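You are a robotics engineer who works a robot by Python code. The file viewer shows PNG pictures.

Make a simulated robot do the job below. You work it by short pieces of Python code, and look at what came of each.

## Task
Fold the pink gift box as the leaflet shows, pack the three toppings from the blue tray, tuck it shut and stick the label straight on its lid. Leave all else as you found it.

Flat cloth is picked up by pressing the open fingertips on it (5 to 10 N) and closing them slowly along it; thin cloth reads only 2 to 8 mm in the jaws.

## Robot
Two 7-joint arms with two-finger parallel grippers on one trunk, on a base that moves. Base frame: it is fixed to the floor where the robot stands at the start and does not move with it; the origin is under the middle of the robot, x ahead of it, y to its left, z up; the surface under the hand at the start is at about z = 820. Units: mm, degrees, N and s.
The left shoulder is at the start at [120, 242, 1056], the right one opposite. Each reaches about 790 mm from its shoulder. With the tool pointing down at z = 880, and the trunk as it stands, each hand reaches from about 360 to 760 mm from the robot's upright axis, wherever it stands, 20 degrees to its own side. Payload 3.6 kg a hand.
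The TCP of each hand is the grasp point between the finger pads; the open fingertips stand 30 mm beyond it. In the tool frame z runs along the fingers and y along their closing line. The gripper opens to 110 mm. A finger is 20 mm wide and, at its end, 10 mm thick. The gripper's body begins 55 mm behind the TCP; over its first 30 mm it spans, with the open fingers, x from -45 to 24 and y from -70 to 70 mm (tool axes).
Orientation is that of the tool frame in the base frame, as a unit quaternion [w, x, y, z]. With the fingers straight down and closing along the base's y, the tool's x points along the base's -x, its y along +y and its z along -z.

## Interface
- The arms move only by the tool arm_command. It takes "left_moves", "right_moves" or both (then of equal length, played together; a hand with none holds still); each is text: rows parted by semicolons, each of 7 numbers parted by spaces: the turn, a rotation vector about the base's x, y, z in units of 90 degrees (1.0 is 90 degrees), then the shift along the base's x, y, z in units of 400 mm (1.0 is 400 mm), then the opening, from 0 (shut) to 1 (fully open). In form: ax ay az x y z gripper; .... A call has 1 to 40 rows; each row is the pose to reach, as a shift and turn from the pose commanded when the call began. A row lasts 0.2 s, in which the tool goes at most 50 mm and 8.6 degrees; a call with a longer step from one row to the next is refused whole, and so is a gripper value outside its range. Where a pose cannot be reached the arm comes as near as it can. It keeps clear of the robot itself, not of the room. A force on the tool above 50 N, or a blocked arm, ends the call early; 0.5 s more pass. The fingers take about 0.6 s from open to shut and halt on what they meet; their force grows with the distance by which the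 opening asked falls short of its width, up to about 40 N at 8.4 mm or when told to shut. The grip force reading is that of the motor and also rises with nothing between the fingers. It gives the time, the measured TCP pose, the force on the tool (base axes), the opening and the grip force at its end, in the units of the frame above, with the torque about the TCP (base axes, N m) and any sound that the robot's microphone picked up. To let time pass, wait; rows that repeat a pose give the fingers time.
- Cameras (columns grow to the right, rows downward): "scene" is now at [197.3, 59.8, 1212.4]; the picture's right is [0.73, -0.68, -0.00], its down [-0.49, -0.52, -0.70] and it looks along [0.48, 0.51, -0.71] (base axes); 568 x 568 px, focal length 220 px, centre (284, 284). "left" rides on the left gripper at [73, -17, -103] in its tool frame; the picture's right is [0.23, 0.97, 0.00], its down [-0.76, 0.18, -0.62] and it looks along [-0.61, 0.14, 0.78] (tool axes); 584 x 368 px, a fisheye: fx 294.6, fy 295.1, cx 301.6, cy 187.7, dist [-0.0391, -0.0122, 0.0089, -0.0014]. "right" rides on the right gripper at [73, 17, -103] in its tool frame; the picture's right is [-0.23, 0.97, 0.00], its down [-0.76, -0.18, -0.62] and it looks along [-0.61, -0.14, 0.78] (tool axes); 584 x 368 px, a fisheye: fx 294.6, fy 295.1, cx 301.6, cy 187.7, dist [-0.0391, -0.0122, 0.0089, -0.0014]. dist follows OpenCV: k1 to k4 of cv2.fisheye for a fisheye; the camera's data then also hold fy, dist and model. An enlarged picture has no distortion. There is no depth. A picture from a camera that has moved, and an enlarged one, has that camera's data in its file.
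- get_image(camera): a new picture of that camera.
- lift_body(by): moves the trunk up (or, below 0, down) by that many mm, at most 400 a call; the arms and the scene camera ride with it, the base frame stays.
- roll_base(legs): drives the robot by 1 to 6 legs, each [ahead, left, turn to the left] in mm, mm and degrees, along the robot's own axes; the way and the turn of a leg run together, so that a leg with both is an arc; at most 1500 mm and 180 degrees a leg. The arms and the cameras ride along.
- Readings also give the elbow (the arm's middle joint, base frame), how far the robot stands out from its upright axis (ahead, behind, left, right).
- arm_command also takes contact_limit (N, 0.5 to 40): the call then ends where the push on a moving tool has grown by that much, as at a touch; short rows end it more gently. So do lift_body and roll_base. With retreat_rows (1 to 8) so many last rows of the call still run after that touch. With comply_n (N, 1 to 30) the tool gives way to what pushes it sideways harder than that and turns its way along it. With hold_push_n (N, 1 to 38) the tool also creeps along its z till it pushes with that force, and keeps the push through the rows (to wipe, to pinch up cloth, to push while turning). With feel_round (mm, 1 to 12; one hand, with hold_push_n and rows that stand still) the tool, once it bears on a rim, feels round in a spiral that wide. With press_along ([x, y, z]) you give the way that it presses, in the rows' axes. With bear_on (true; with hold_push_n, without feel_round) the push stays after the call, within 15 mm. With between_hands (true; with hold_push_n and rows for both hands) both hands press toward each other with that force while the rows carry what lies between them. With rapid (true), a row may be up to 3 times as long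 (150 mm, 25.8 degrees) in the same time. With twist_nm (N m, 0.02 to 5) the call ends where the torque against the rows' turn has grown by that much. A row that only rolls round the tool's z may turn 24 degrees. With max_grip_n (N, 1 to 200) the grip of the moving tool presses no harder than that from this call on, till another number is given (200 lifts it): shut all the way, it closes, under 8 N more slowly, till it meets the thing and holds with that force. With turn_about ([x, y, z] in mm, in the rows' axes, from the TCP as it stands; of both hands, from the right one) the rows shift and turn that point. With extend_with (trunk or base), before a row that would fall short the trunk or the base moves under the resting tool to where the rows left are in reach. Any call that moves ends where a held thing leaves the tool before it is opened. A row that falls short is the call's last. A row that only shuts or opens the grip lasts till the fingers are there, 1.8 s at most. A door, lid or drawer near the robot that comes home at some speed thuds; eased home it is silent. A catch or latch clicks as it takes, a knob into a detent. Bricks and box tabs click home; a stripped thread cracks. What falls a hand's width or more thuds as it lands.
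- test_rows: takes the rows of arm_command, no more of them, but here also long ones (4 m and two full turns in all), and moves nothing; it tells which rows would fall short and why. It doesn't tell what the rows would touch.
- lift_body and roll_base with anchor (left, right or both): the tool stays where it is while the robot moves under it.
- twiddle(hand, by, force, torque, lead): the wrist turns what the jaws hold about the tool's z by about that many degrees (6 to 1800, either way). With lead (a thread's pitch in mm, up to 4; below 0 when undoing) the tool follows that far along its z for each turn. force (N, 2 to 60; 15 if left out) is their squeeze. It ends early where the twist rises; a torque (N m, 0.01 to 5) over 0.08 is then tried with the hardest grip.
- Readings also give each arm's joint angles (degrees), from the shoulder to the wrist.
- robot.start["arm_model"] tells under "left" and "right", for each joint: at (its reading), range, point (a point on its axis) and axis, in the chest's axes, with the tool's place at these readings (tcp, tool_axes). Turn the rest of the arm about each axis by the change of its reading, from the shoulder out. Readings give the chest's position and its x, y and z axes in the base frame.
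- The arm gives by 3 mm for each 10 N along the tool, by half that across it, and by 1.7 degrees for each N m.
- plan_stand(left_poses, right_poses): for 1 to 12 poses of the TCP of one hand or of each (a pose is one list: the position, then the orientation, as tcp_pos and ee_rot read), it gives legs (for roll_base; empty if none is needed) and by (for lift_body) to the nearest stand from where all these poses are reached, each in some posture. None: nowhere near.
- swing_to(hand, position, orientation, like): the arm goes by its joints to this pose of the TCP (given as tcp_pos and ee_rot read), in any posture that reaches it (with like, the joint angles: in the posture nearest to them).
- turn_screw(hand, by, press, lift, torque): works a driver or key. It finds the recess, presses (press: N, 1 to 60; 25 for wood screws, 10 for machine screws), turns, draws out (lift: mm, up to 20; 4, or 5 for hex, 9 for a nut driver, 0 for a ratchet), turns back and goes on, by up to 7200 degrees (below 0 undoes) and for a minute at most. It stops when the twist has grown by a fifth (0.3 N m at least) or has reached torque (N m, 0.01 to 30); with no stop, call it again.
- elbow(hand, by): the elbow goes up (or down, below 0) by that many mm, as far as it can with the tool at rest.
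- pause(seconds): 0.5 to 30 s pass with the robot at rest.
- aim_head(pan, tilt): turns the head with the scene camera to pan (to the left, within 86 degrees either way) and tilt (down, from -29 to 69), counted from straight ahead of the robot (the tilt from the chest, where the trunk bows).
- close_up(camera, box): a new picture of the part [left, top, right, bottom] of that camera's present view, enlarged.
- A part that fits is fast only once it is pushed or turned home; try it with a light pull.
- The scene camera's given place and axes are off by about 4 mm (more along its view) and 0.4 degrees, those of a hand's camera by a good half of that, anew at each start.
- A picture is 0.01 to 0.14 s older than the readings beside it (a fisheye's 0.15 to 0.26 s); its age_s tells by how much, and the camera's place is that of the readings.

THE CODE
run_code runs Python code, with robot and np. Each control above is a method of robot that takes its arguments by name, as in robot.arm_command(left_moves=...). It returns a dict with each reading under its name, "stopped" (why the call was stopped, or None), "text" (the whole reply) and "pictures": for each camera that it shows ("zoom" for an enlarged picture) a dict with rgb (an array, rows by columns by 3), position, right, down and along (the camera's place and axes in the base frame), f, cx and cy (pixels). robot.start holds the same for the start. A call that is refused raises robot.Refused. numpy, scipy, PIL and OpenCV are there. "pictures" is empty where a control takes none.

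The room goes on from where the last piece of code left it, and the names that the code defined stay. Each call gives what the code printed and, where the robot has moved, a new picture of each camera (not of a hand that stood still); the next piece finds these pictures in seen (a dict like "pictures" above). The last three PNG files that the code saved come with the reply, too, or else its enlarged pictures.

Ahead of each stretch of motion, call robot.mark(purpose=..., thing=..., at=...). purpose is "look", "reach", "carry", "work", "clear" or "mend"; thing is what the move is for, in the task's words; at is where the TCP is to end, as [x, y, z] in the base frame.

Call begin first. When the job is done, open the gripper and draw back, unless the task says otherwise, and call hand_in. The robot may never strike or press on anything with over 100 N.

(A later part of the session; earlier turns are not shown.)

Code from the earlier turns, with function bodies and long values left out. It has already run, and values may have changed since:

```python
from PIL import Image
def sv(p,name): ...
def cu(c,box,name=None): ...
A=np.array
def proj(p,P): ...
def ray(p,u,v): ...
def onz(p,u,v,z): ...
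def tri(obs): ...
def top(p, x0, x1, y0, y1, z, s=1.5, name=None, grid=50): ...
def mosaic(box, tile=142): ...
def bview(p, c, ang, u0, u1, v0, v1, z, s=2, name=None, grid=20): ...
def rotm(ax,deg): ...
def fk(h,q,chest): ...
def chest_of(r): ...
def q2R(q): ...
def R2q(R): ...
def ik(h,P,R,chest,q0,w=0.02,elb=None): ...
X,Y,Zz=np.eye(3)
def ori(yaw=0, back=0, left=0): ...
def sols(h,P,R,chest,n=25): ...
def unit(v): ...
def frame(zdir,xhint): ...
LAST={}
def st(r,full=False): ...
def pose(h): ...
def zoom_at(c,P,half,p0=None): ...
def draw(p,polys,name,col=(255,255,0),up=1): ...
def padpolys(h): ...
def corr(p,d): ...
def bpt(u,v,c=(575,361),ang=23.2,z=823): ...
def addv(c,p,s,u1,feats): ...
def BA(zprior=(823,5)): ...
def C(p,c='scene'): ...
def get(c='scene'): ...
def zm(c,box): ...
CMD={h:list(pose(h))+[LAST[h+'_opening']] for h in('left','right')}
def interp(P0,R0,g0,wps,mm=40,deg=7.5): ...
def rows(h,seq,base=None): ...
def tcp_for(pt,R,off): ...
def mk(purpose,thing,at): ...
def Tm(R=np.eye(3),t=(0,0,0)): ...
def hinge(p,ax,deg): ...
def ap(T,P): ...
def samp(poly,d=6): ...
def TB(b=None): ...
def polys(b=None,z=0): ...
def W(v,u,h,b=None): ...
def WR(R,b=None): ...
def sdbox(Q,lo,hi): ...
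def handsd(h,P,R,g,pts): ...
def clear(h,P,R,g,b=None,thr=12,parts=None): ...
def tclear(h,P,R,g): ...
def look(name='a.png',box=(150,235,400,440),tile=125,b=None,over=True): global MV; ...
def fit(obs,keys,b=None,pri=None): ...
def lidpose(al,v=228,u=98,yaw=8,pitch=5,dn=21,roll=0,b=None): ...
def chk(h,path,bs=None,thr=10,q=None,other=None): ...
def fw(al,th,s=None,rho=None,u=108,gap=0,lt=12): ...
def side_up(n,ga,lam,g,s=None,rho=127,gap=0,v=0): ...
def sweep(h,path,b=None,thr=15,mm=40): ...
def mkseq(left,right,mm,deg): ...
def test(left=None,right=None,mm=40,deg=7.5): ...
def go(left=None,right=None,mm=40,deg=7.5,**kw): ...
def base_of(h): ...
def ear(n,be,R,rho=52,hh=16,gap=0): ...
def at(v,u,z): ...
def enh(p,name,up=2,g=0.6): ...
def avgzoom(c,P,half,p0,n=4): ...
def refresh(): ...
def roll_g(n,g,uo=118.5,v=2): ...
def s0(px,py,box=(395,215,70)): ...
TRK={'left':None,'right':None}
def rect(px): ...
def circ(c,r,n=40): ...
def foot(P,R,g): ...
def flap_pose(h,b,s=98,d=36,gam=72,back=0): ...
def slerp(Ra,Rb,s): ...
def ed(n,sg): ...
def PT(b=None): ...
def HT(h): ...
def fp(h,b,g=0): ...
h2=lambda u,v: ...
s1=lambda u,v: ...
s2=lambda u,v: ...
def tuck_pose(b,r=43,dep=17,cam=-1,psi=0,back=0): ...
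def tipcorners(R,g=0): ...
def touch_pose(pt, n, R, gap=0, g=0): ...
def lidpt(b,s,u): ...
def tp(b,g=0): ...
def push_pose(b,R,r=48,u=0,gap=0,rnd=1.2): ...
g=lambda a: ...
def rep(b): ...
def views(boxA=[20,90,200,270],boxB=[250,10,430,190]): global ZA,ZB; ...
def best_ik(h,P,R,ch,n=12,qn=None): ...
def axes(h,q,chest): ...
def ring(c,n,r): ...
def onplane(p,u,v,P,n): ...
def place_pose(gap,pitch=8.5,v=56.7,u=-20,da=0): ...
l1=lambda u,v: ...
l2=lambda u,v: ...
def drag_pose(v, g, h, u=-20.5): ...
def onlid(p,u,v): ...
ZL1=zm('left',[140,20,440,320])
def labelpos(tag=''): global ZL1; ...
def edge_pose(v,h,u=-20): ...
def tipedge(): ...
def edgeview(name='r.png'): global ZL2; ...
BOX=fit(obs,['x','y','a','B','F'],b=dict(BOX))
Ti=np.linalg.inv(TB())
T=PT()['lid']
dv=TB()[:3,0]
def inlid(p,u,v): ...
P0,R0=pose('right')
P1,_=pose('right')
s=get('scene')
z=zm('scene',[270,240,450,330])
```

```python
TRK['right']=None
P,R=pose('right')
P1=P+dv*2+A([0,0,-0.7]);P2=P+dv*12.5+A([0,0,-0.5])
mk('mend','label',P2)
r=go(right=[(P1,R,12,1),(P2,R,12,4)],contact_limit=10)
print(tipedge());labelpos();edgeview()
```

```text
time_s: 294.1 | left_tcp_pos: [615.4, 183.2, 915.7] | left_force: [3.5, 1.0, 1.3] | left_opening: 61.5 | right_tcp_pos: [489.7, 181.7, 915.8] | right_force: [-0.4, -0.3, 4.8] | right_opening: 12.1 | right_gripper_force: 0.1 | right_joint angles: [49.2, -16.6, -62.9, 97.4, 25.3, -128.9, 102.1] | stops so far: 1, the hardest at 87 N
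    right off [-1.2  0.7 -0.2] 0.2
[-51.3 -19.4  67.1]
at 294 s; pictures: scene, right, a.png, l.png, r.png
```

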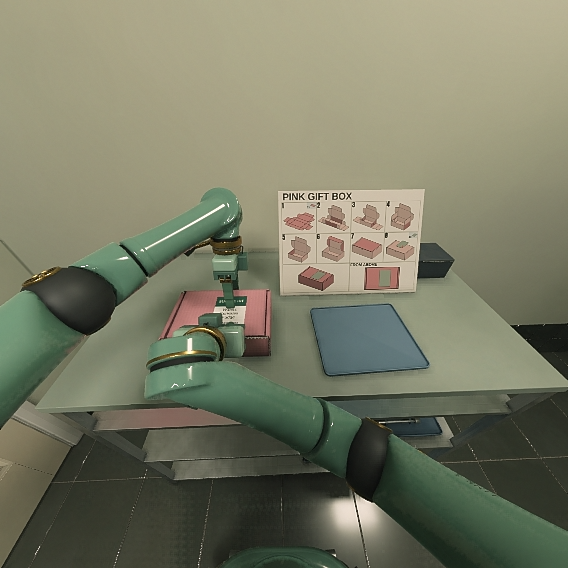

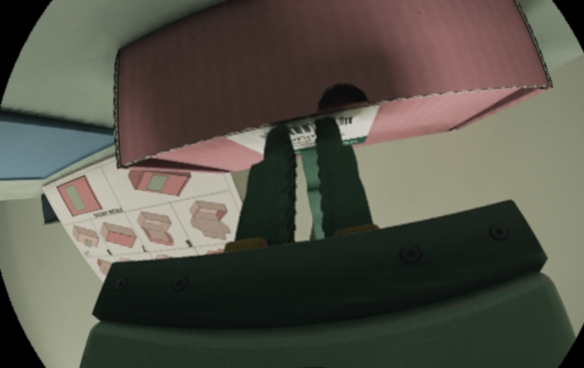

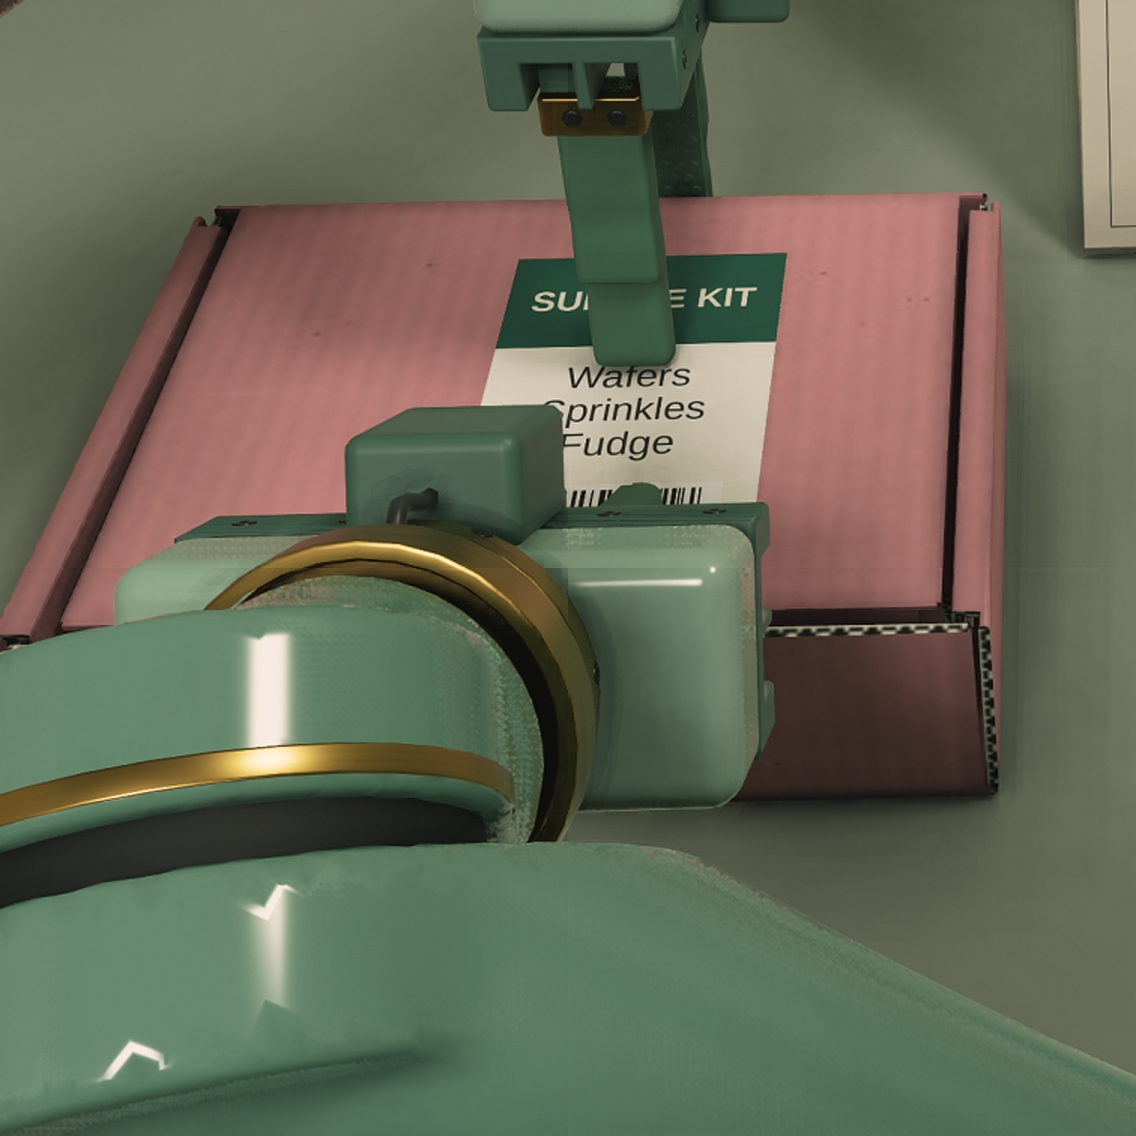

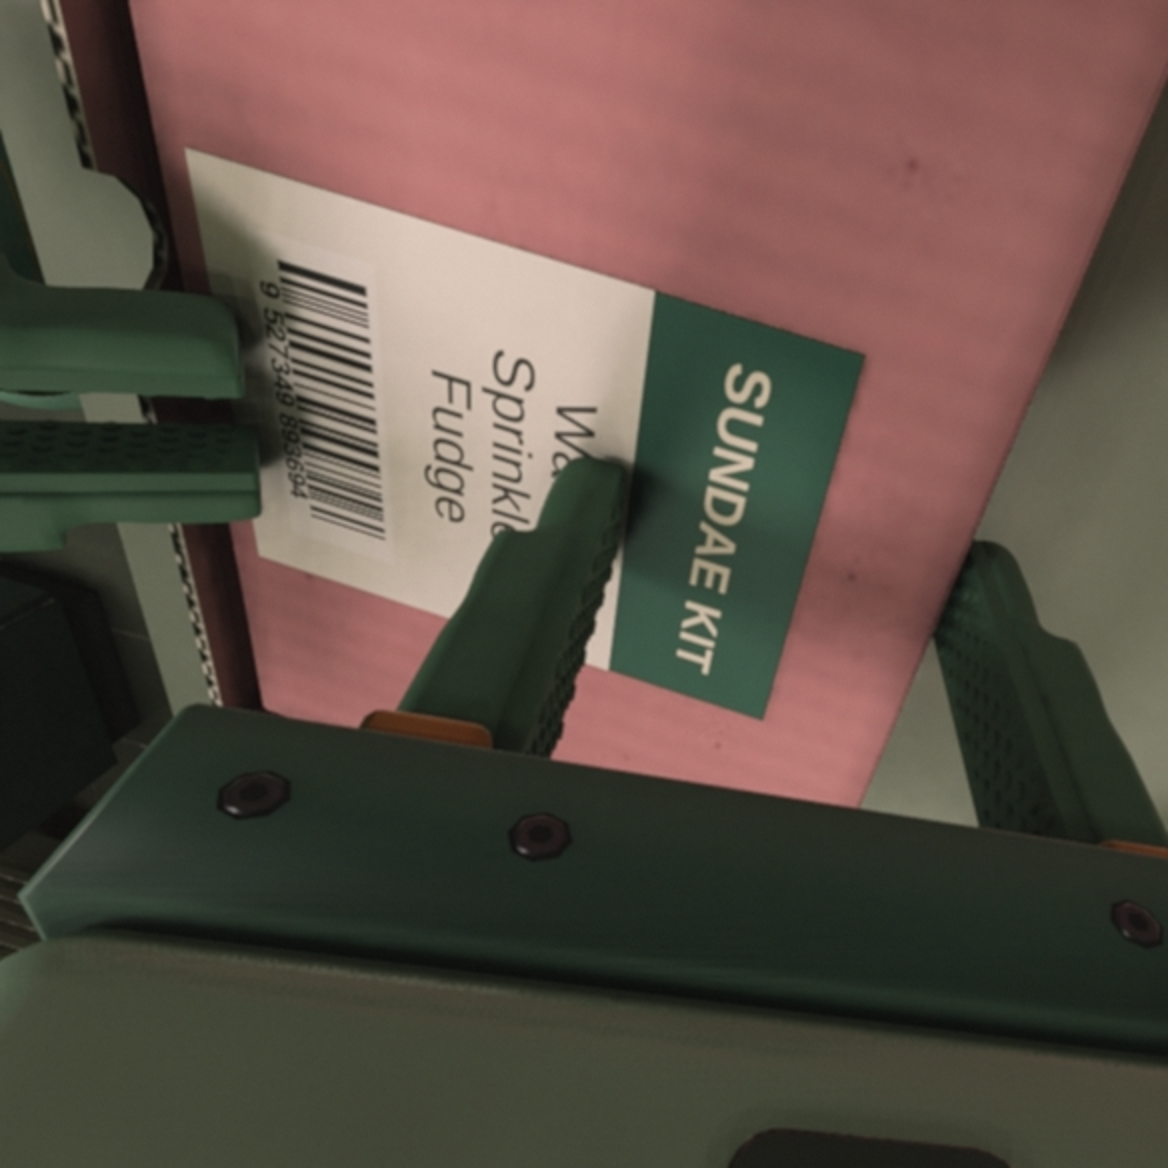

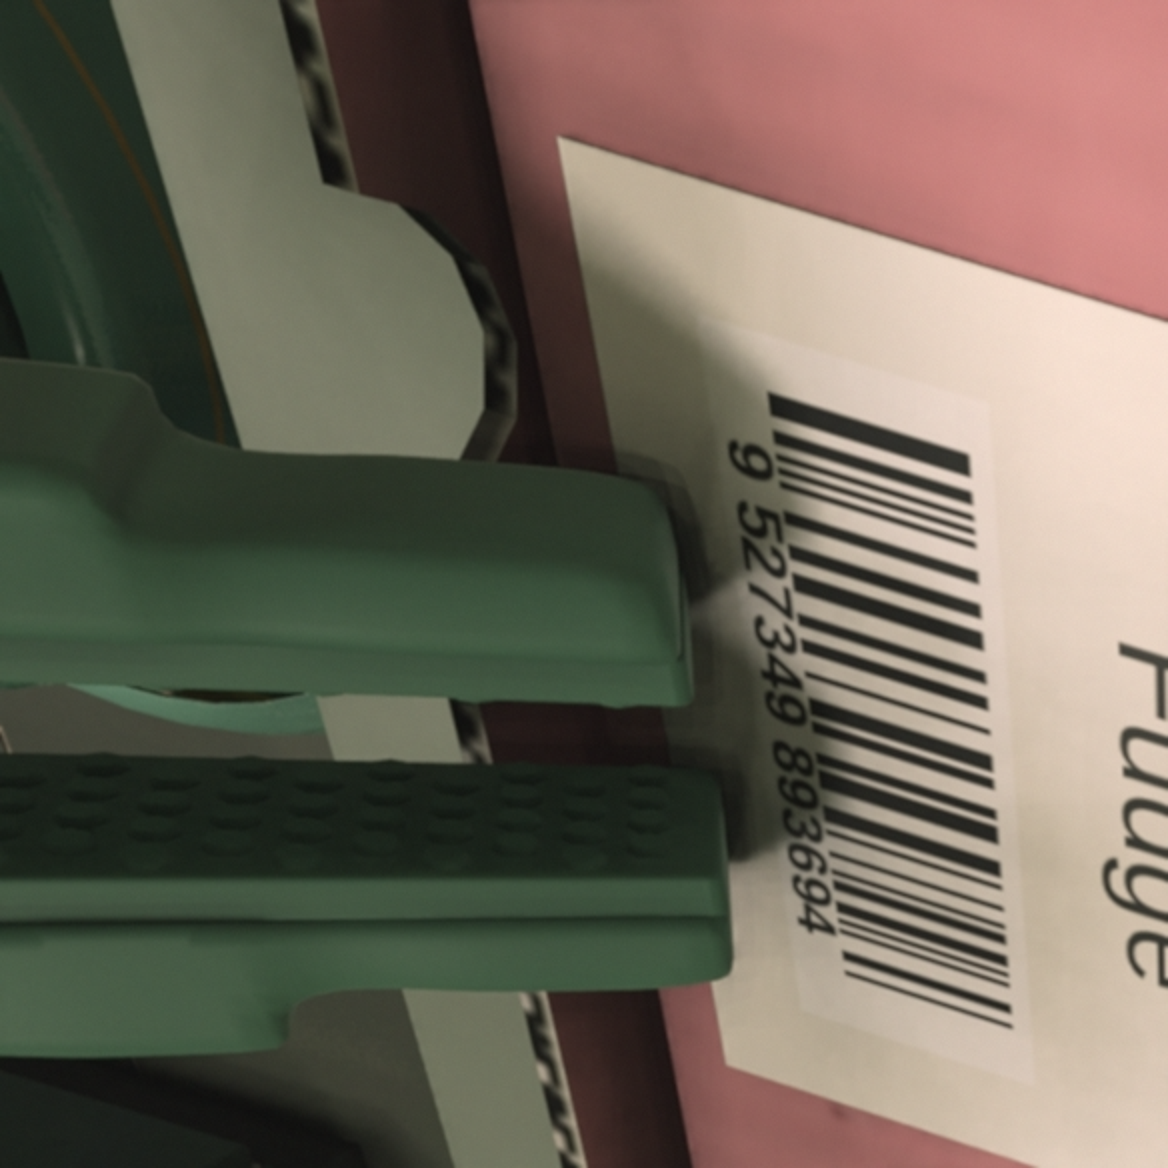

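```python
TRK['right']=None
P,R=pose('right')
R=rotm(Zz,1.8)@ori(0,52,0)
P0=A([478.9,180.9,916.5])
mk('mend','label',P0)
r=go(right=[(P+A([-1,0,2.5]),R,12,1),(P0+A([0,0,2]),R,12,1),(P0+A([0,0,-1]),R,12,1),(P0+A([0.3,0,-3.5]),R,12,2)])
print(tipedge());edgeview()
```

```text
time_s: 295.1 | left_tcp_pos: [614.9, 182.9, 915.6] | left_force: [2.1, -0.4, 0.2] | left_opening: 61.3 | right_tcp_pos: [480.0, 180.5, 915.9] | right_force: [0.5, 0.1, 9.0] | right_opening: 12.1 | right_gripper_force: 0.1 | right_joint angles: [47.5, -16.6, -63.4, 99.1, 24.4, -130.1, 102.3] | stops so far: 1, the hardest at 87 N
    right off [ 0.8 -0.4  2.9] 0.4
[-61.  -20.3  67.2]
at 295 s; pictures: scene, right, r.png
```

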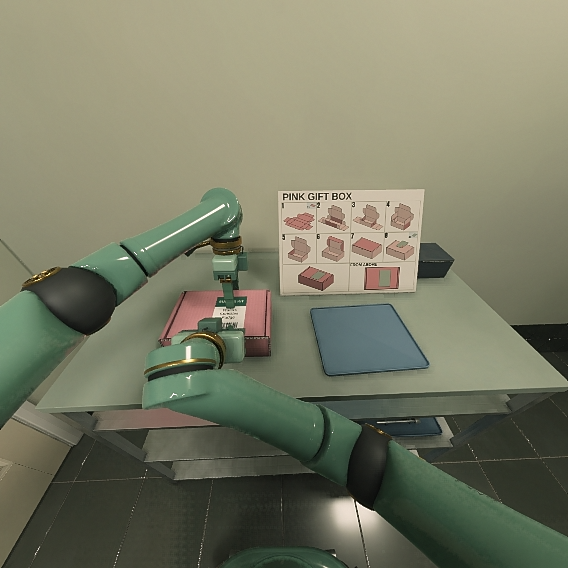

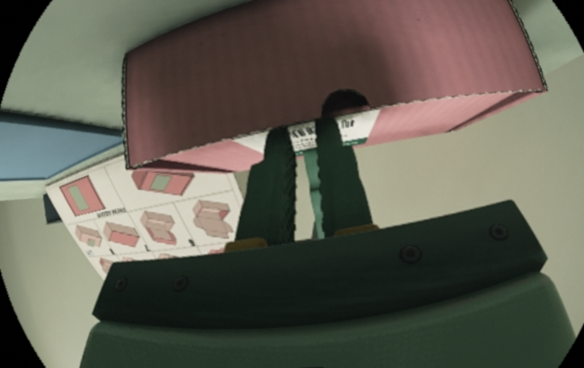

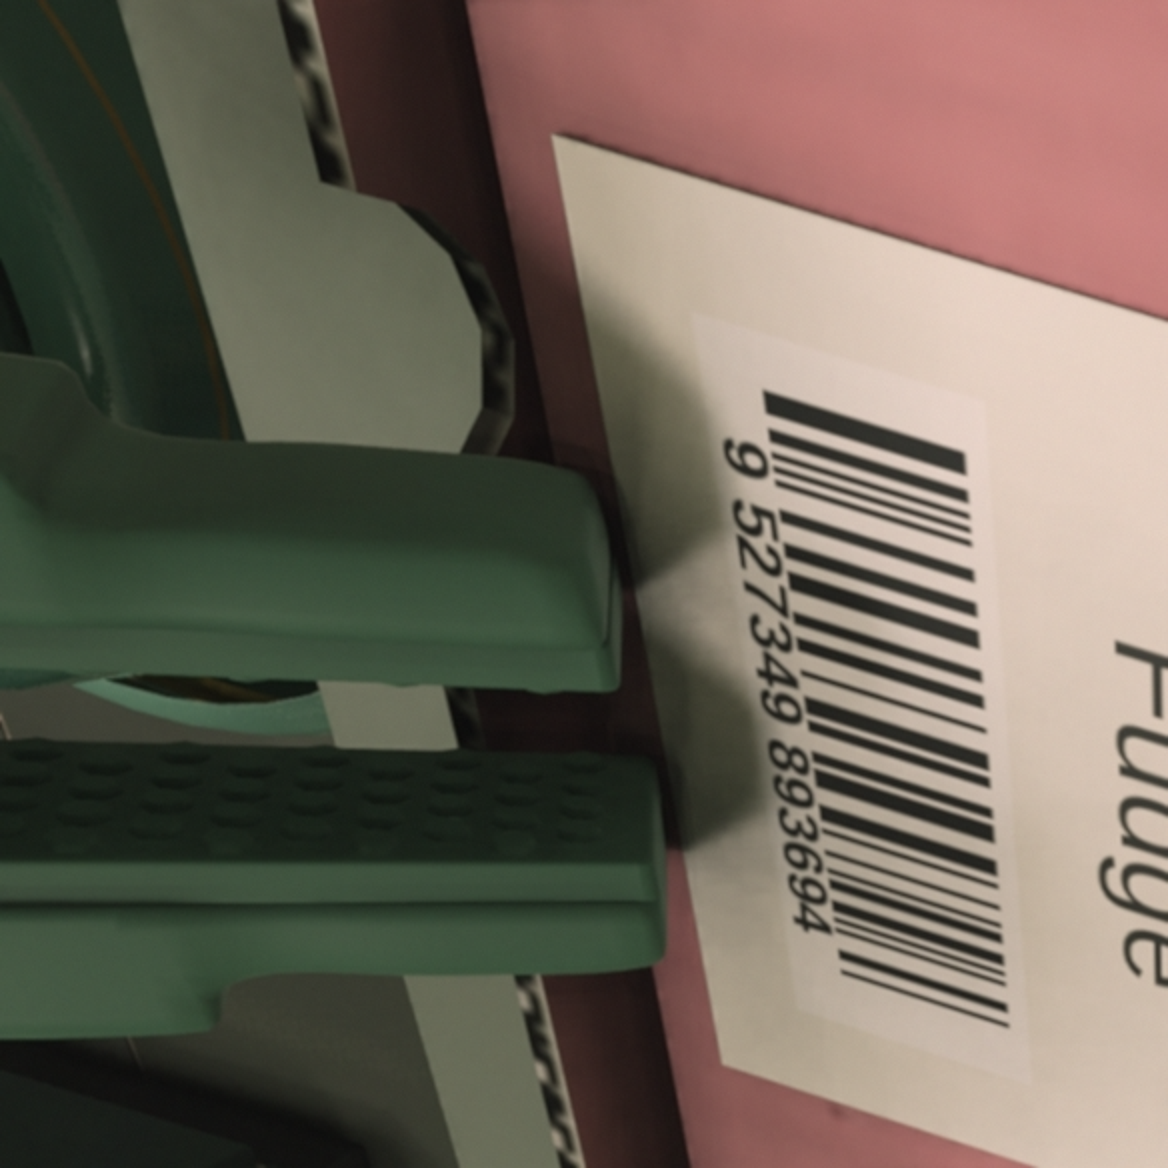

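```python
Pc=CMD['right'][0].copy()
P2=Pc+dv*9+A([0,0,-1.0])
mk('mend','label',P2)
r=go(right=[(Pc+dv*1.5+A([0,0,-1.0]),R,12,1),(P2,R,12,5)],contact_limit=24)
print(tipedge());labelpos();edgeview()
```

```text
time_s: 296.8 | left_tcp_pos: [614.7, 182.9, 915.6] | left_force: [2.9, 0.8, 0.3] | left_opening: 61.3 | right_tcp_pos: [487.9, 180.2, 915.9] | right_force: [-0.8, 0.9, 12.5] | right_opening: 12.1 | right_gripper_force: 0.0 | right_joint angles: [48.5, -16.3, -63.1, 98.1, 24.4, -128.5, 101.8] | stops so far: 1, the hardest at 87 N
    right off [-0.3 -0.9  3.9] 0.7
[-52.9 -20.8  67.3]
at 297 s; pictures: scene, right, a.png, l.png, r.png
```

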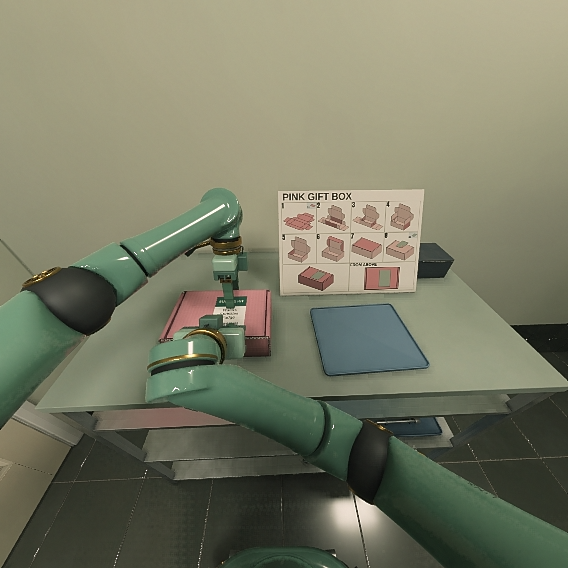

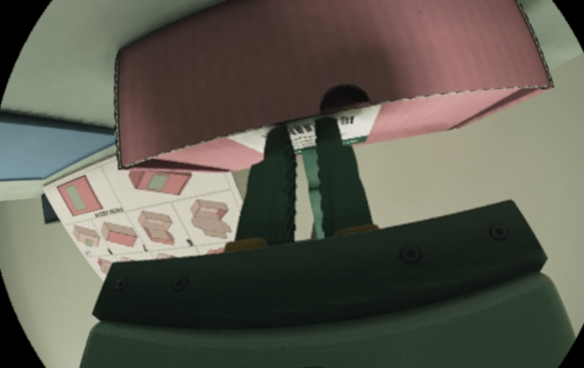

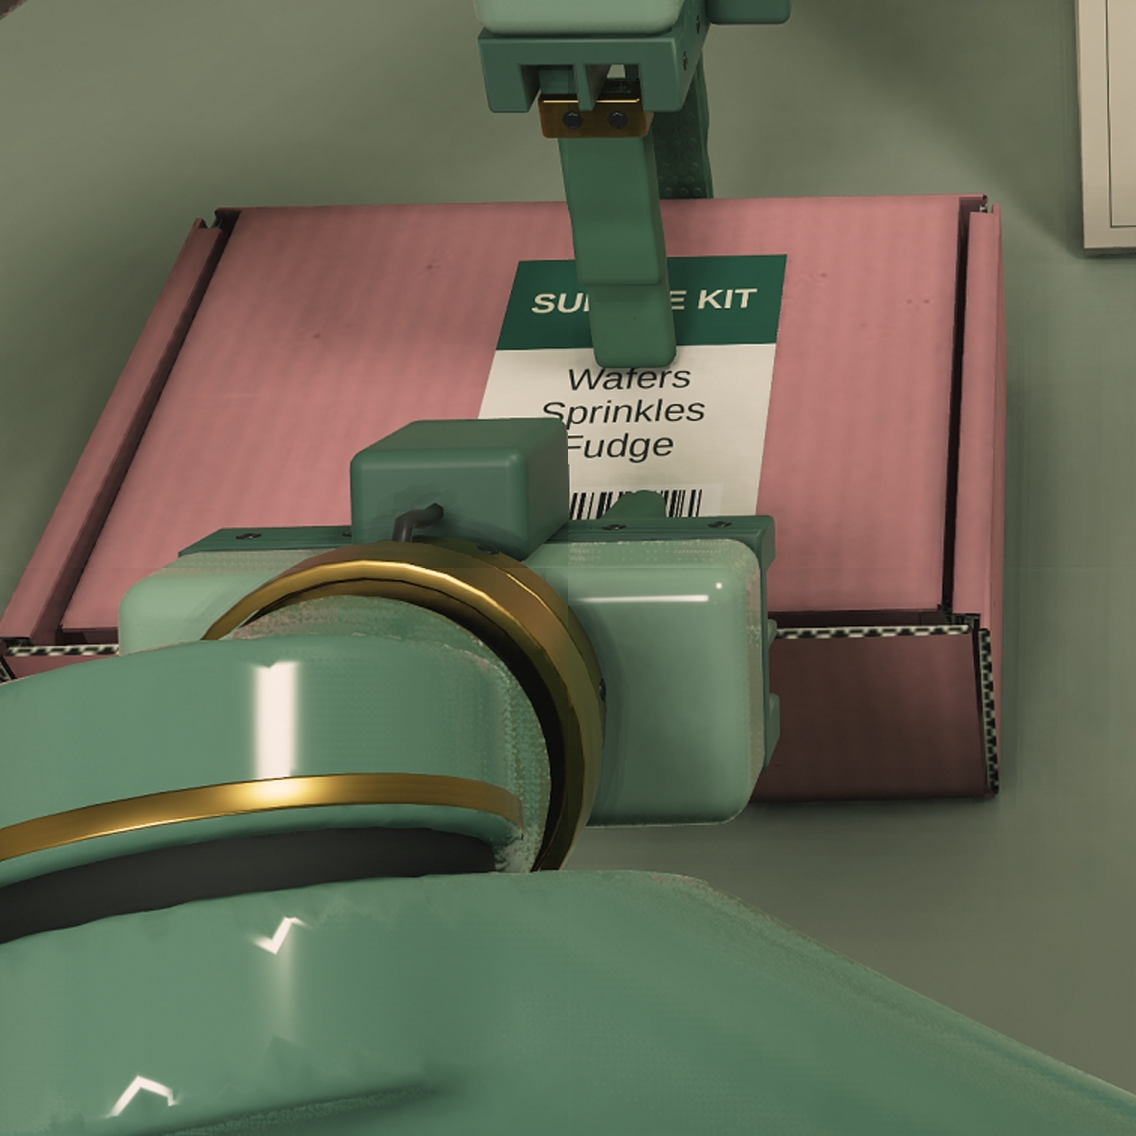

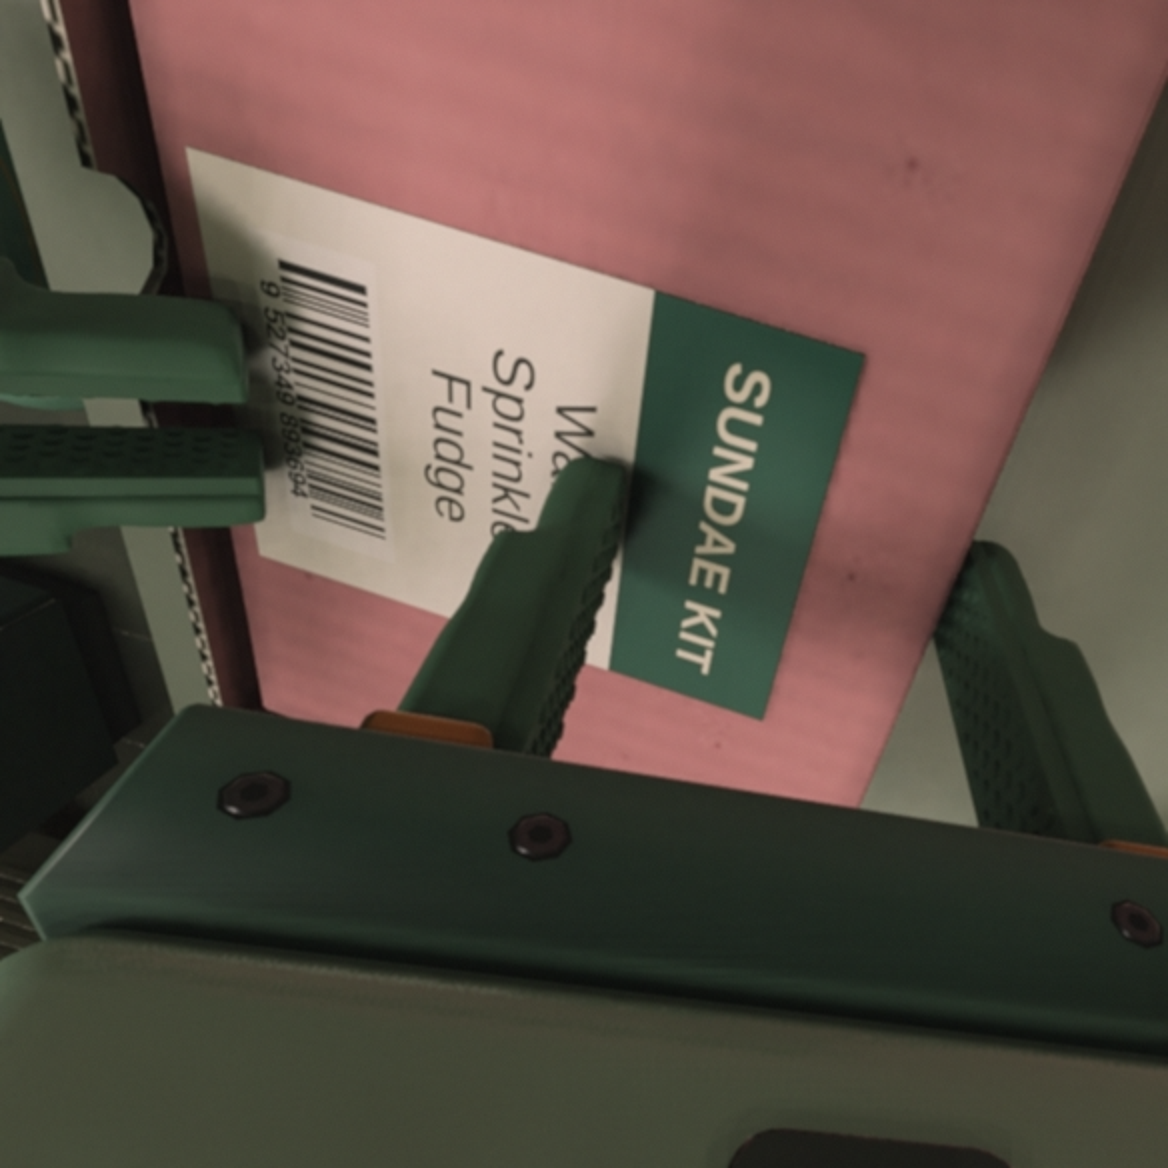

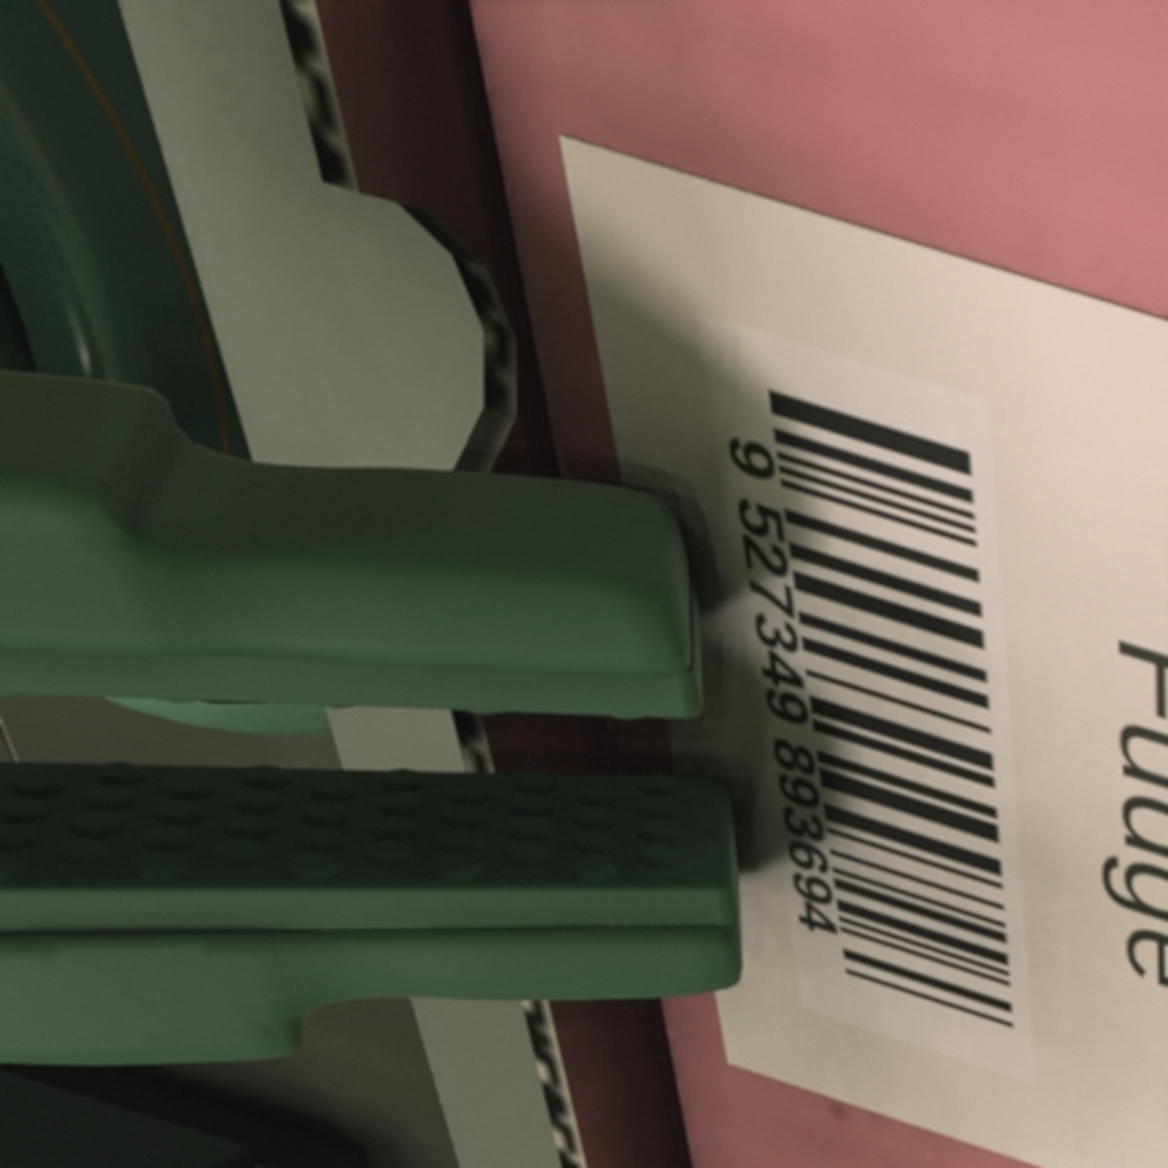

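```python
Pc=CMD['right'][0].copy()
P2=Pc+dv*11+A([0,0,0.6])
mk('mend','label',P2)
r=go(right=[(P2,R,12,1)])
print(tipedge());labelpos();edgeview()
```

```text
time_s: 297.5 | left_tcp_pos: [614.7, 182.9, 915.6] | left_force: [2.0, 0.8, 0.9] | left_opening: 61.3 | right_tcp_pos: [498.4, 180.7, 917.2] | right_force: [-1.8, -0.4, 10.8] | right_opening: 12.1 | right_gripper_force: 0.0 | right_joint angles: [50.0, -16.1, -62.4, 96.4, 24.7, -126.7, 101.0] | stops so far: 1, the hardest at 87 N
    right off [-0.8 -0.7  4.6] 0.7
[-42.4 -20.6  68.6]
at 297 s; pictures: scene, right, a.png, l.png, r.png
```

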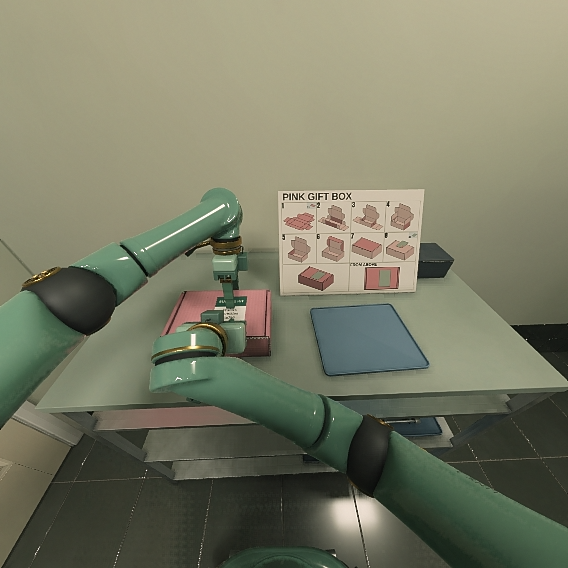

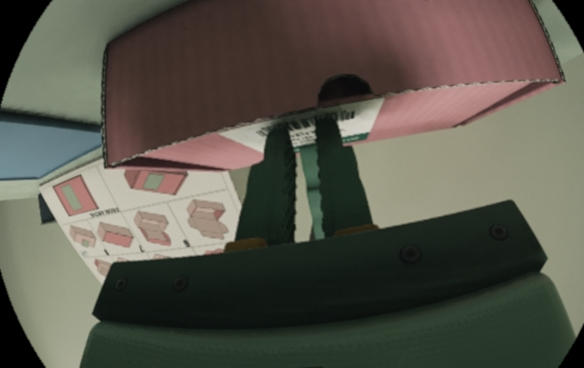

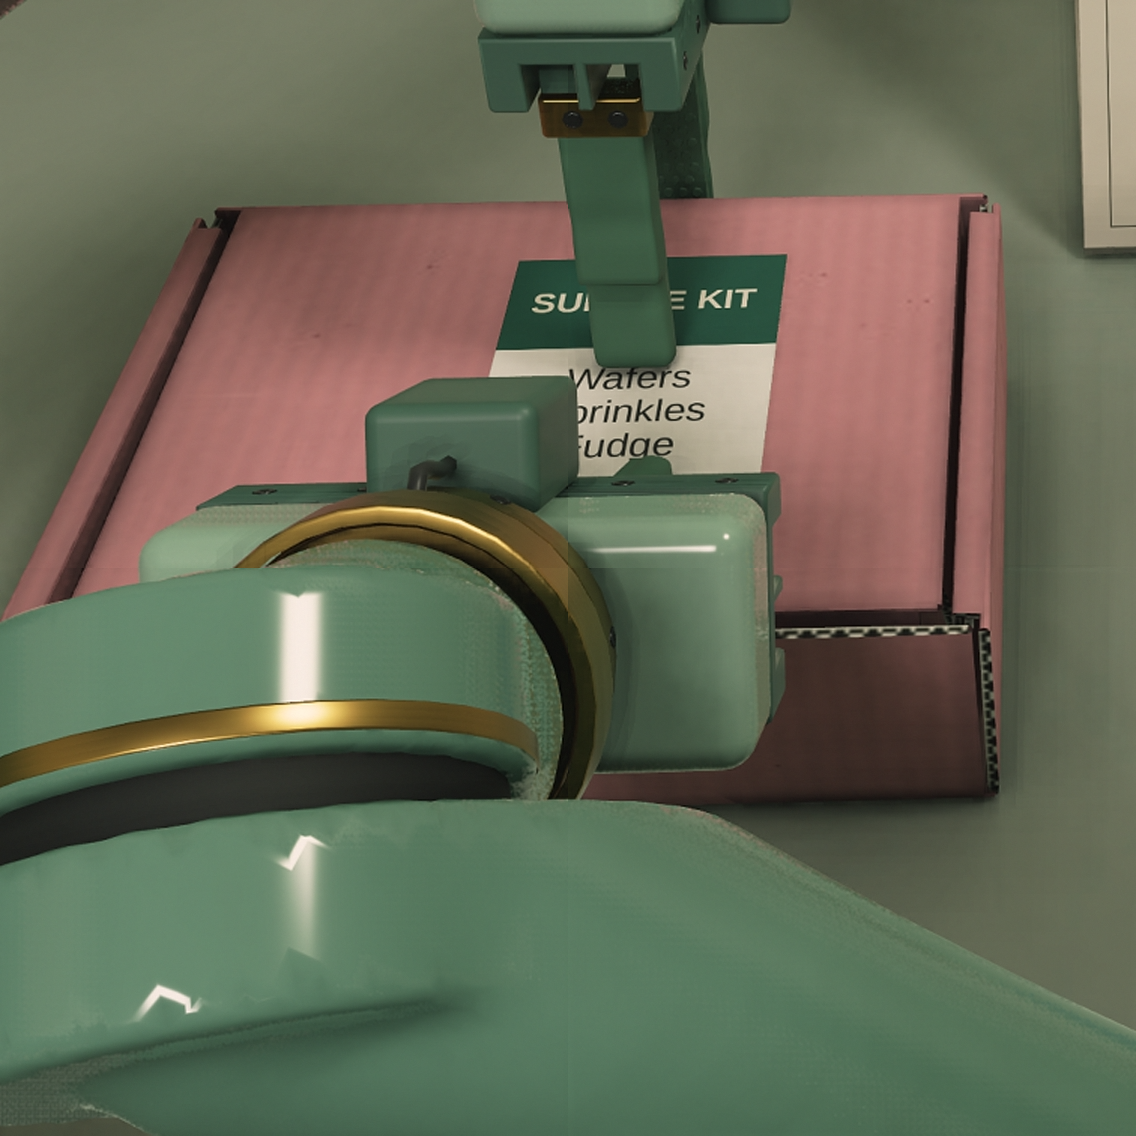

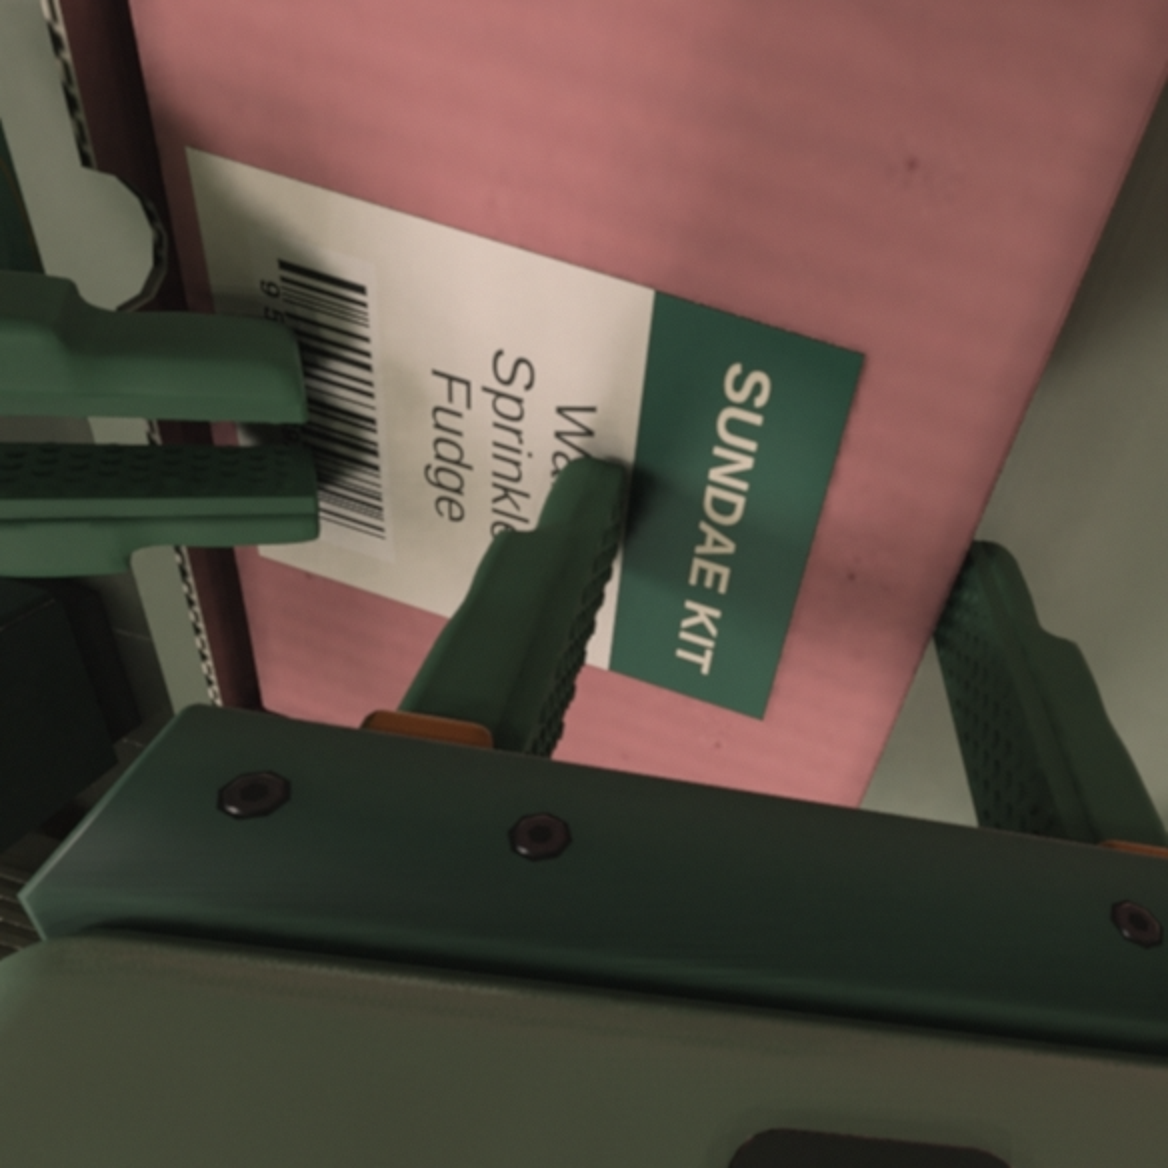

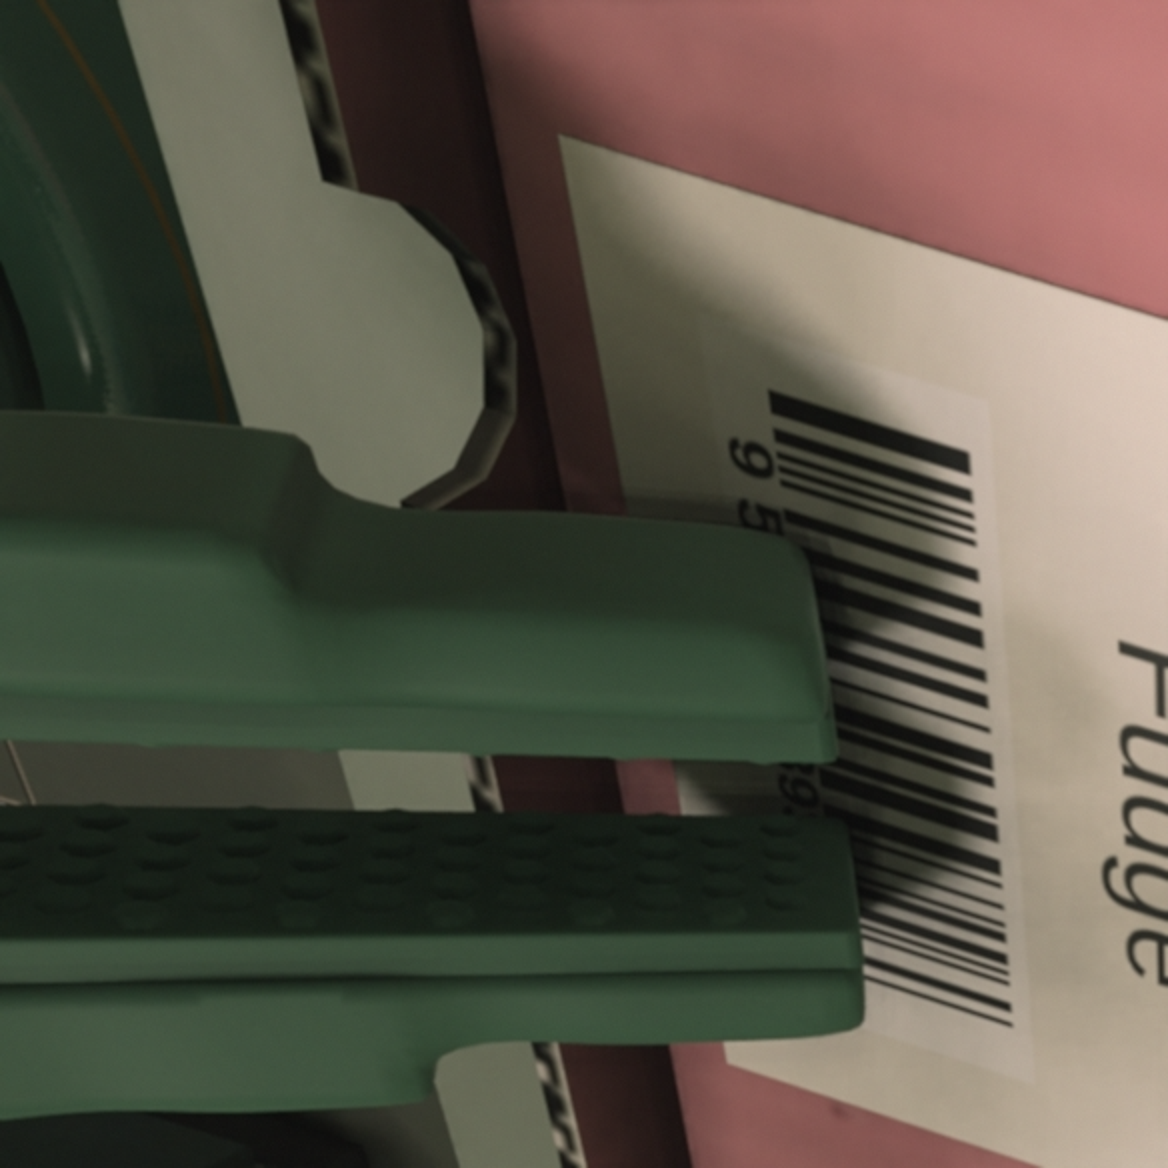

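```python
print(np.round(Ti,3));print(np.round(TB(),3))
print({k:LAST[k] for k in LAST if 'elbow' in k or 'joint' in k})
print([ (j['range']) for j in robot.start['arm_model']['right']['joints']] if 'joints' in robot.start['arm_model']['right'] else robot.start['arm_model']['right'].keys())
```

```text
[[ 1.00000e+00  2.40000e-02  0.00000e+00 -5.62787e+02]
 [-2.40000e-02  1.00000e+00  0.00000e+00 -1.89385e+02]
 [ 0.00000e+00  0.00000e+00  1.00000e+00 -8.22400e+02]
 [ 0.00000e+00  0.00000e+00  0.00000e+00  1.00000e+00]]
[[ 1.00000e+00 -2.40000e-02  0.00000e+00  5.58028e+02]
 [ 2.40000e-02  1.00000e+00  0.00000e+00  2.02980e+02]
 [ 0.00000e+00  0.00000e+00  1.00000e+00  8.22400e+02]
 [ 0.00000e+00  0.00000e+00  0.00000e+00  1.00000e+00]]
{'left_joint angles': [93.9, 11.1, -72.6, 50.7, 130.0, -134.5, 0.3], 'left_elbow': [407.2, 333.2, 1075.3], 'right_joint angles': [50.0, -16.1, -62.4, 96.4, 24.7, -126.7, 101.0], 'right_elbow': [285.2, -71.7, 890.0], "right joints allow a turn about the tool's z of": [20.0, -320.0], "left joints allow a turn about the tool's z of": [190.0, -200.0]}
dict_keys(['at', 'range', 'point', 'axis', 'slides', 'tcp', 'tool_axes'])
at 297 s; pictures: none, as the robot has not moved
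```

```python
print(robot.start['arm_model']['right']['range'],robot.start['arm_model']['left']['range'])
a0=1.6
def RR(s,back=5): return rotm(Zz,a0)@ori(90*s,back,0)
def RL(t,left=0): return rotm(Zz,1.4)@ori(-90,-t,left)
def tcp_from_pad(Ppad,R,op,front=True):
    # pad-side tip edge of the finger nearer to the robot
    sy=-np.sign(R[:,1]@dv) if front else np.sign(R[:,1]@dv)
    return Ppad-R@A([0,sy*op/2,30])
Pl,Rl=pose('left')
print('left pad edges',[np.round(ap(Ti,Pl+Rl@A([0,s*61.3/2,30])),1) for s in(-1,1)])
for q in [(187,149),(864,354),(763,718),(259,555)]:
    print(np.round(ap(Ti,onplane(ZL1,*h2(*q),ap(T,[200,0,-3.7]),T[:3,2])),1))
TRK['right']=None
Pr,Rr=pose('right')
for s in (1,-1):
    Rn=RR(s);Pn=tcp_from_pad(W(-60.2,-19,76),Rn,40)
    for t in (20,28):
        Rln=RL(t);Pln=tcp_from_pad(W(64.5,-19,74),Rln,19)
        print(s,t,np.round(Pn),np.round(Pln))
        test(right=[(Pr+A([-4,0,14]),Rr,12,1),(Pn+A([0,0,6]),Rn,40,14)],left=[(Pl+A([2,0,6]),Rl,61,1),(Pln,Rln,19,8)])
```

```text
[[-66.0, 170.0], [-23.0, 147.0], [-147.0, 147.0], [2.0, 144.0], [-164.0, 164.0], [-164.0, 164.0], [-172.0, 172.0]] [[-66.0, 170.0], [-23.0, 147.0], [-147.0, 147.0], [2.0, 144.0], [-164.0, 164.0], [-164.0, 164.0], [-172.0, 172.0]]
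left pad edges [array([ 20.2, -21. ,  69.8]), array([ 80.3, -20.9,  57.8])]
[-57.   18.4  68.3]
[51.8 19.2 72.1]
[ 52.5 -53.6  72.1]
[-56.8 -54.4  68.3]
1 20 [516. 183. 930.] [642. 186. 921.]
15 rows: left hand would fall short: row 8, 9, 10, 11, 12, 13, 14, 15 (row 8: the arm is stretched; short by 6.0 mm and 2.0 degrees; the last pose is in reach with the trunk moved by -50.0 mm; with extend_with the robot looks for a place from which the rows are in reach)
right hand would fall short: row 14, 15 (row 14: the arm would meet the other arm; short by 2.0 mm and 7.0 degrees; another posture of the arm reaches the last pose; with extend_with the robot looks for a place from which the rows are in reach)
1 28 [516. 183. 930.] [645. 186. 918.]
15 rows: left hand would fall short: row 6, 7, 8, 9, 10, 11, 12, 13, 14, 15 (row 6: the arm is stretched; short by 6.0 mm and 4.0 degrees; the last pose is in reach with the trunk moved by -150.0 mm; with extend_with the robot looks for a place from which the rows are in reach)
right hand would fall short: row 14 (row 14: the arm would meet the other arm; short by 1.0 mm and 4.0 degrees; another posture of the arm reaches the last pose; with extend_with the robot looks for a place from which the rows are in reach)
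-1 20 [516. 183. 930.] [642. 186. 921.]
15 rows: left hand would fall short: row 6, 7, 8, 9, 10, 11, 12, 13, 14, 15 (row 6: the arm would meet the other arm; short by 3.0 mm and 1.0 degrees; the last pose is in reach with the trunk moved by -50.0 mm; with extend_with the robot looks for a place from which the rows are in reach)
right hand would fall short: row 6, 7, 8, 9, 10, 11, 12, 13, 14, 15 (row 6: the arm would meet the other arm; short by 2.0 mm and 7.0 degrees; the last pose is in reach with the trunk moved by 50.0 mm; with extend_with the robot looks for a place from which the rows are in reach)
-1 28 [516. 183. 930.] [645. 186. 918.]
15 rows: left hand would fall short: row 4, 5, 6, 7, 8, 9, 10, 11, 12, 13, 14, 15 (row 4: the arm would meet the other arm; short by 4.0 mm and 2.0 degrees; the last pose is in reach with the trunk moved by -150.0 mm; with extend_with the robot looks for a place from which the rows are in reach)
right hand would fall short: row 5, 9, 10, 11, 12, 13, 14, 15 (row 5: the arm would meet the other arm; short by 1.0 mm and 4.0 degrees; the last pose is in reach with the trunk moved by 50.0 mm; with extend_with the robot looks for a place from which the rows are in reach)
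at 297 s; pictures: scene
```

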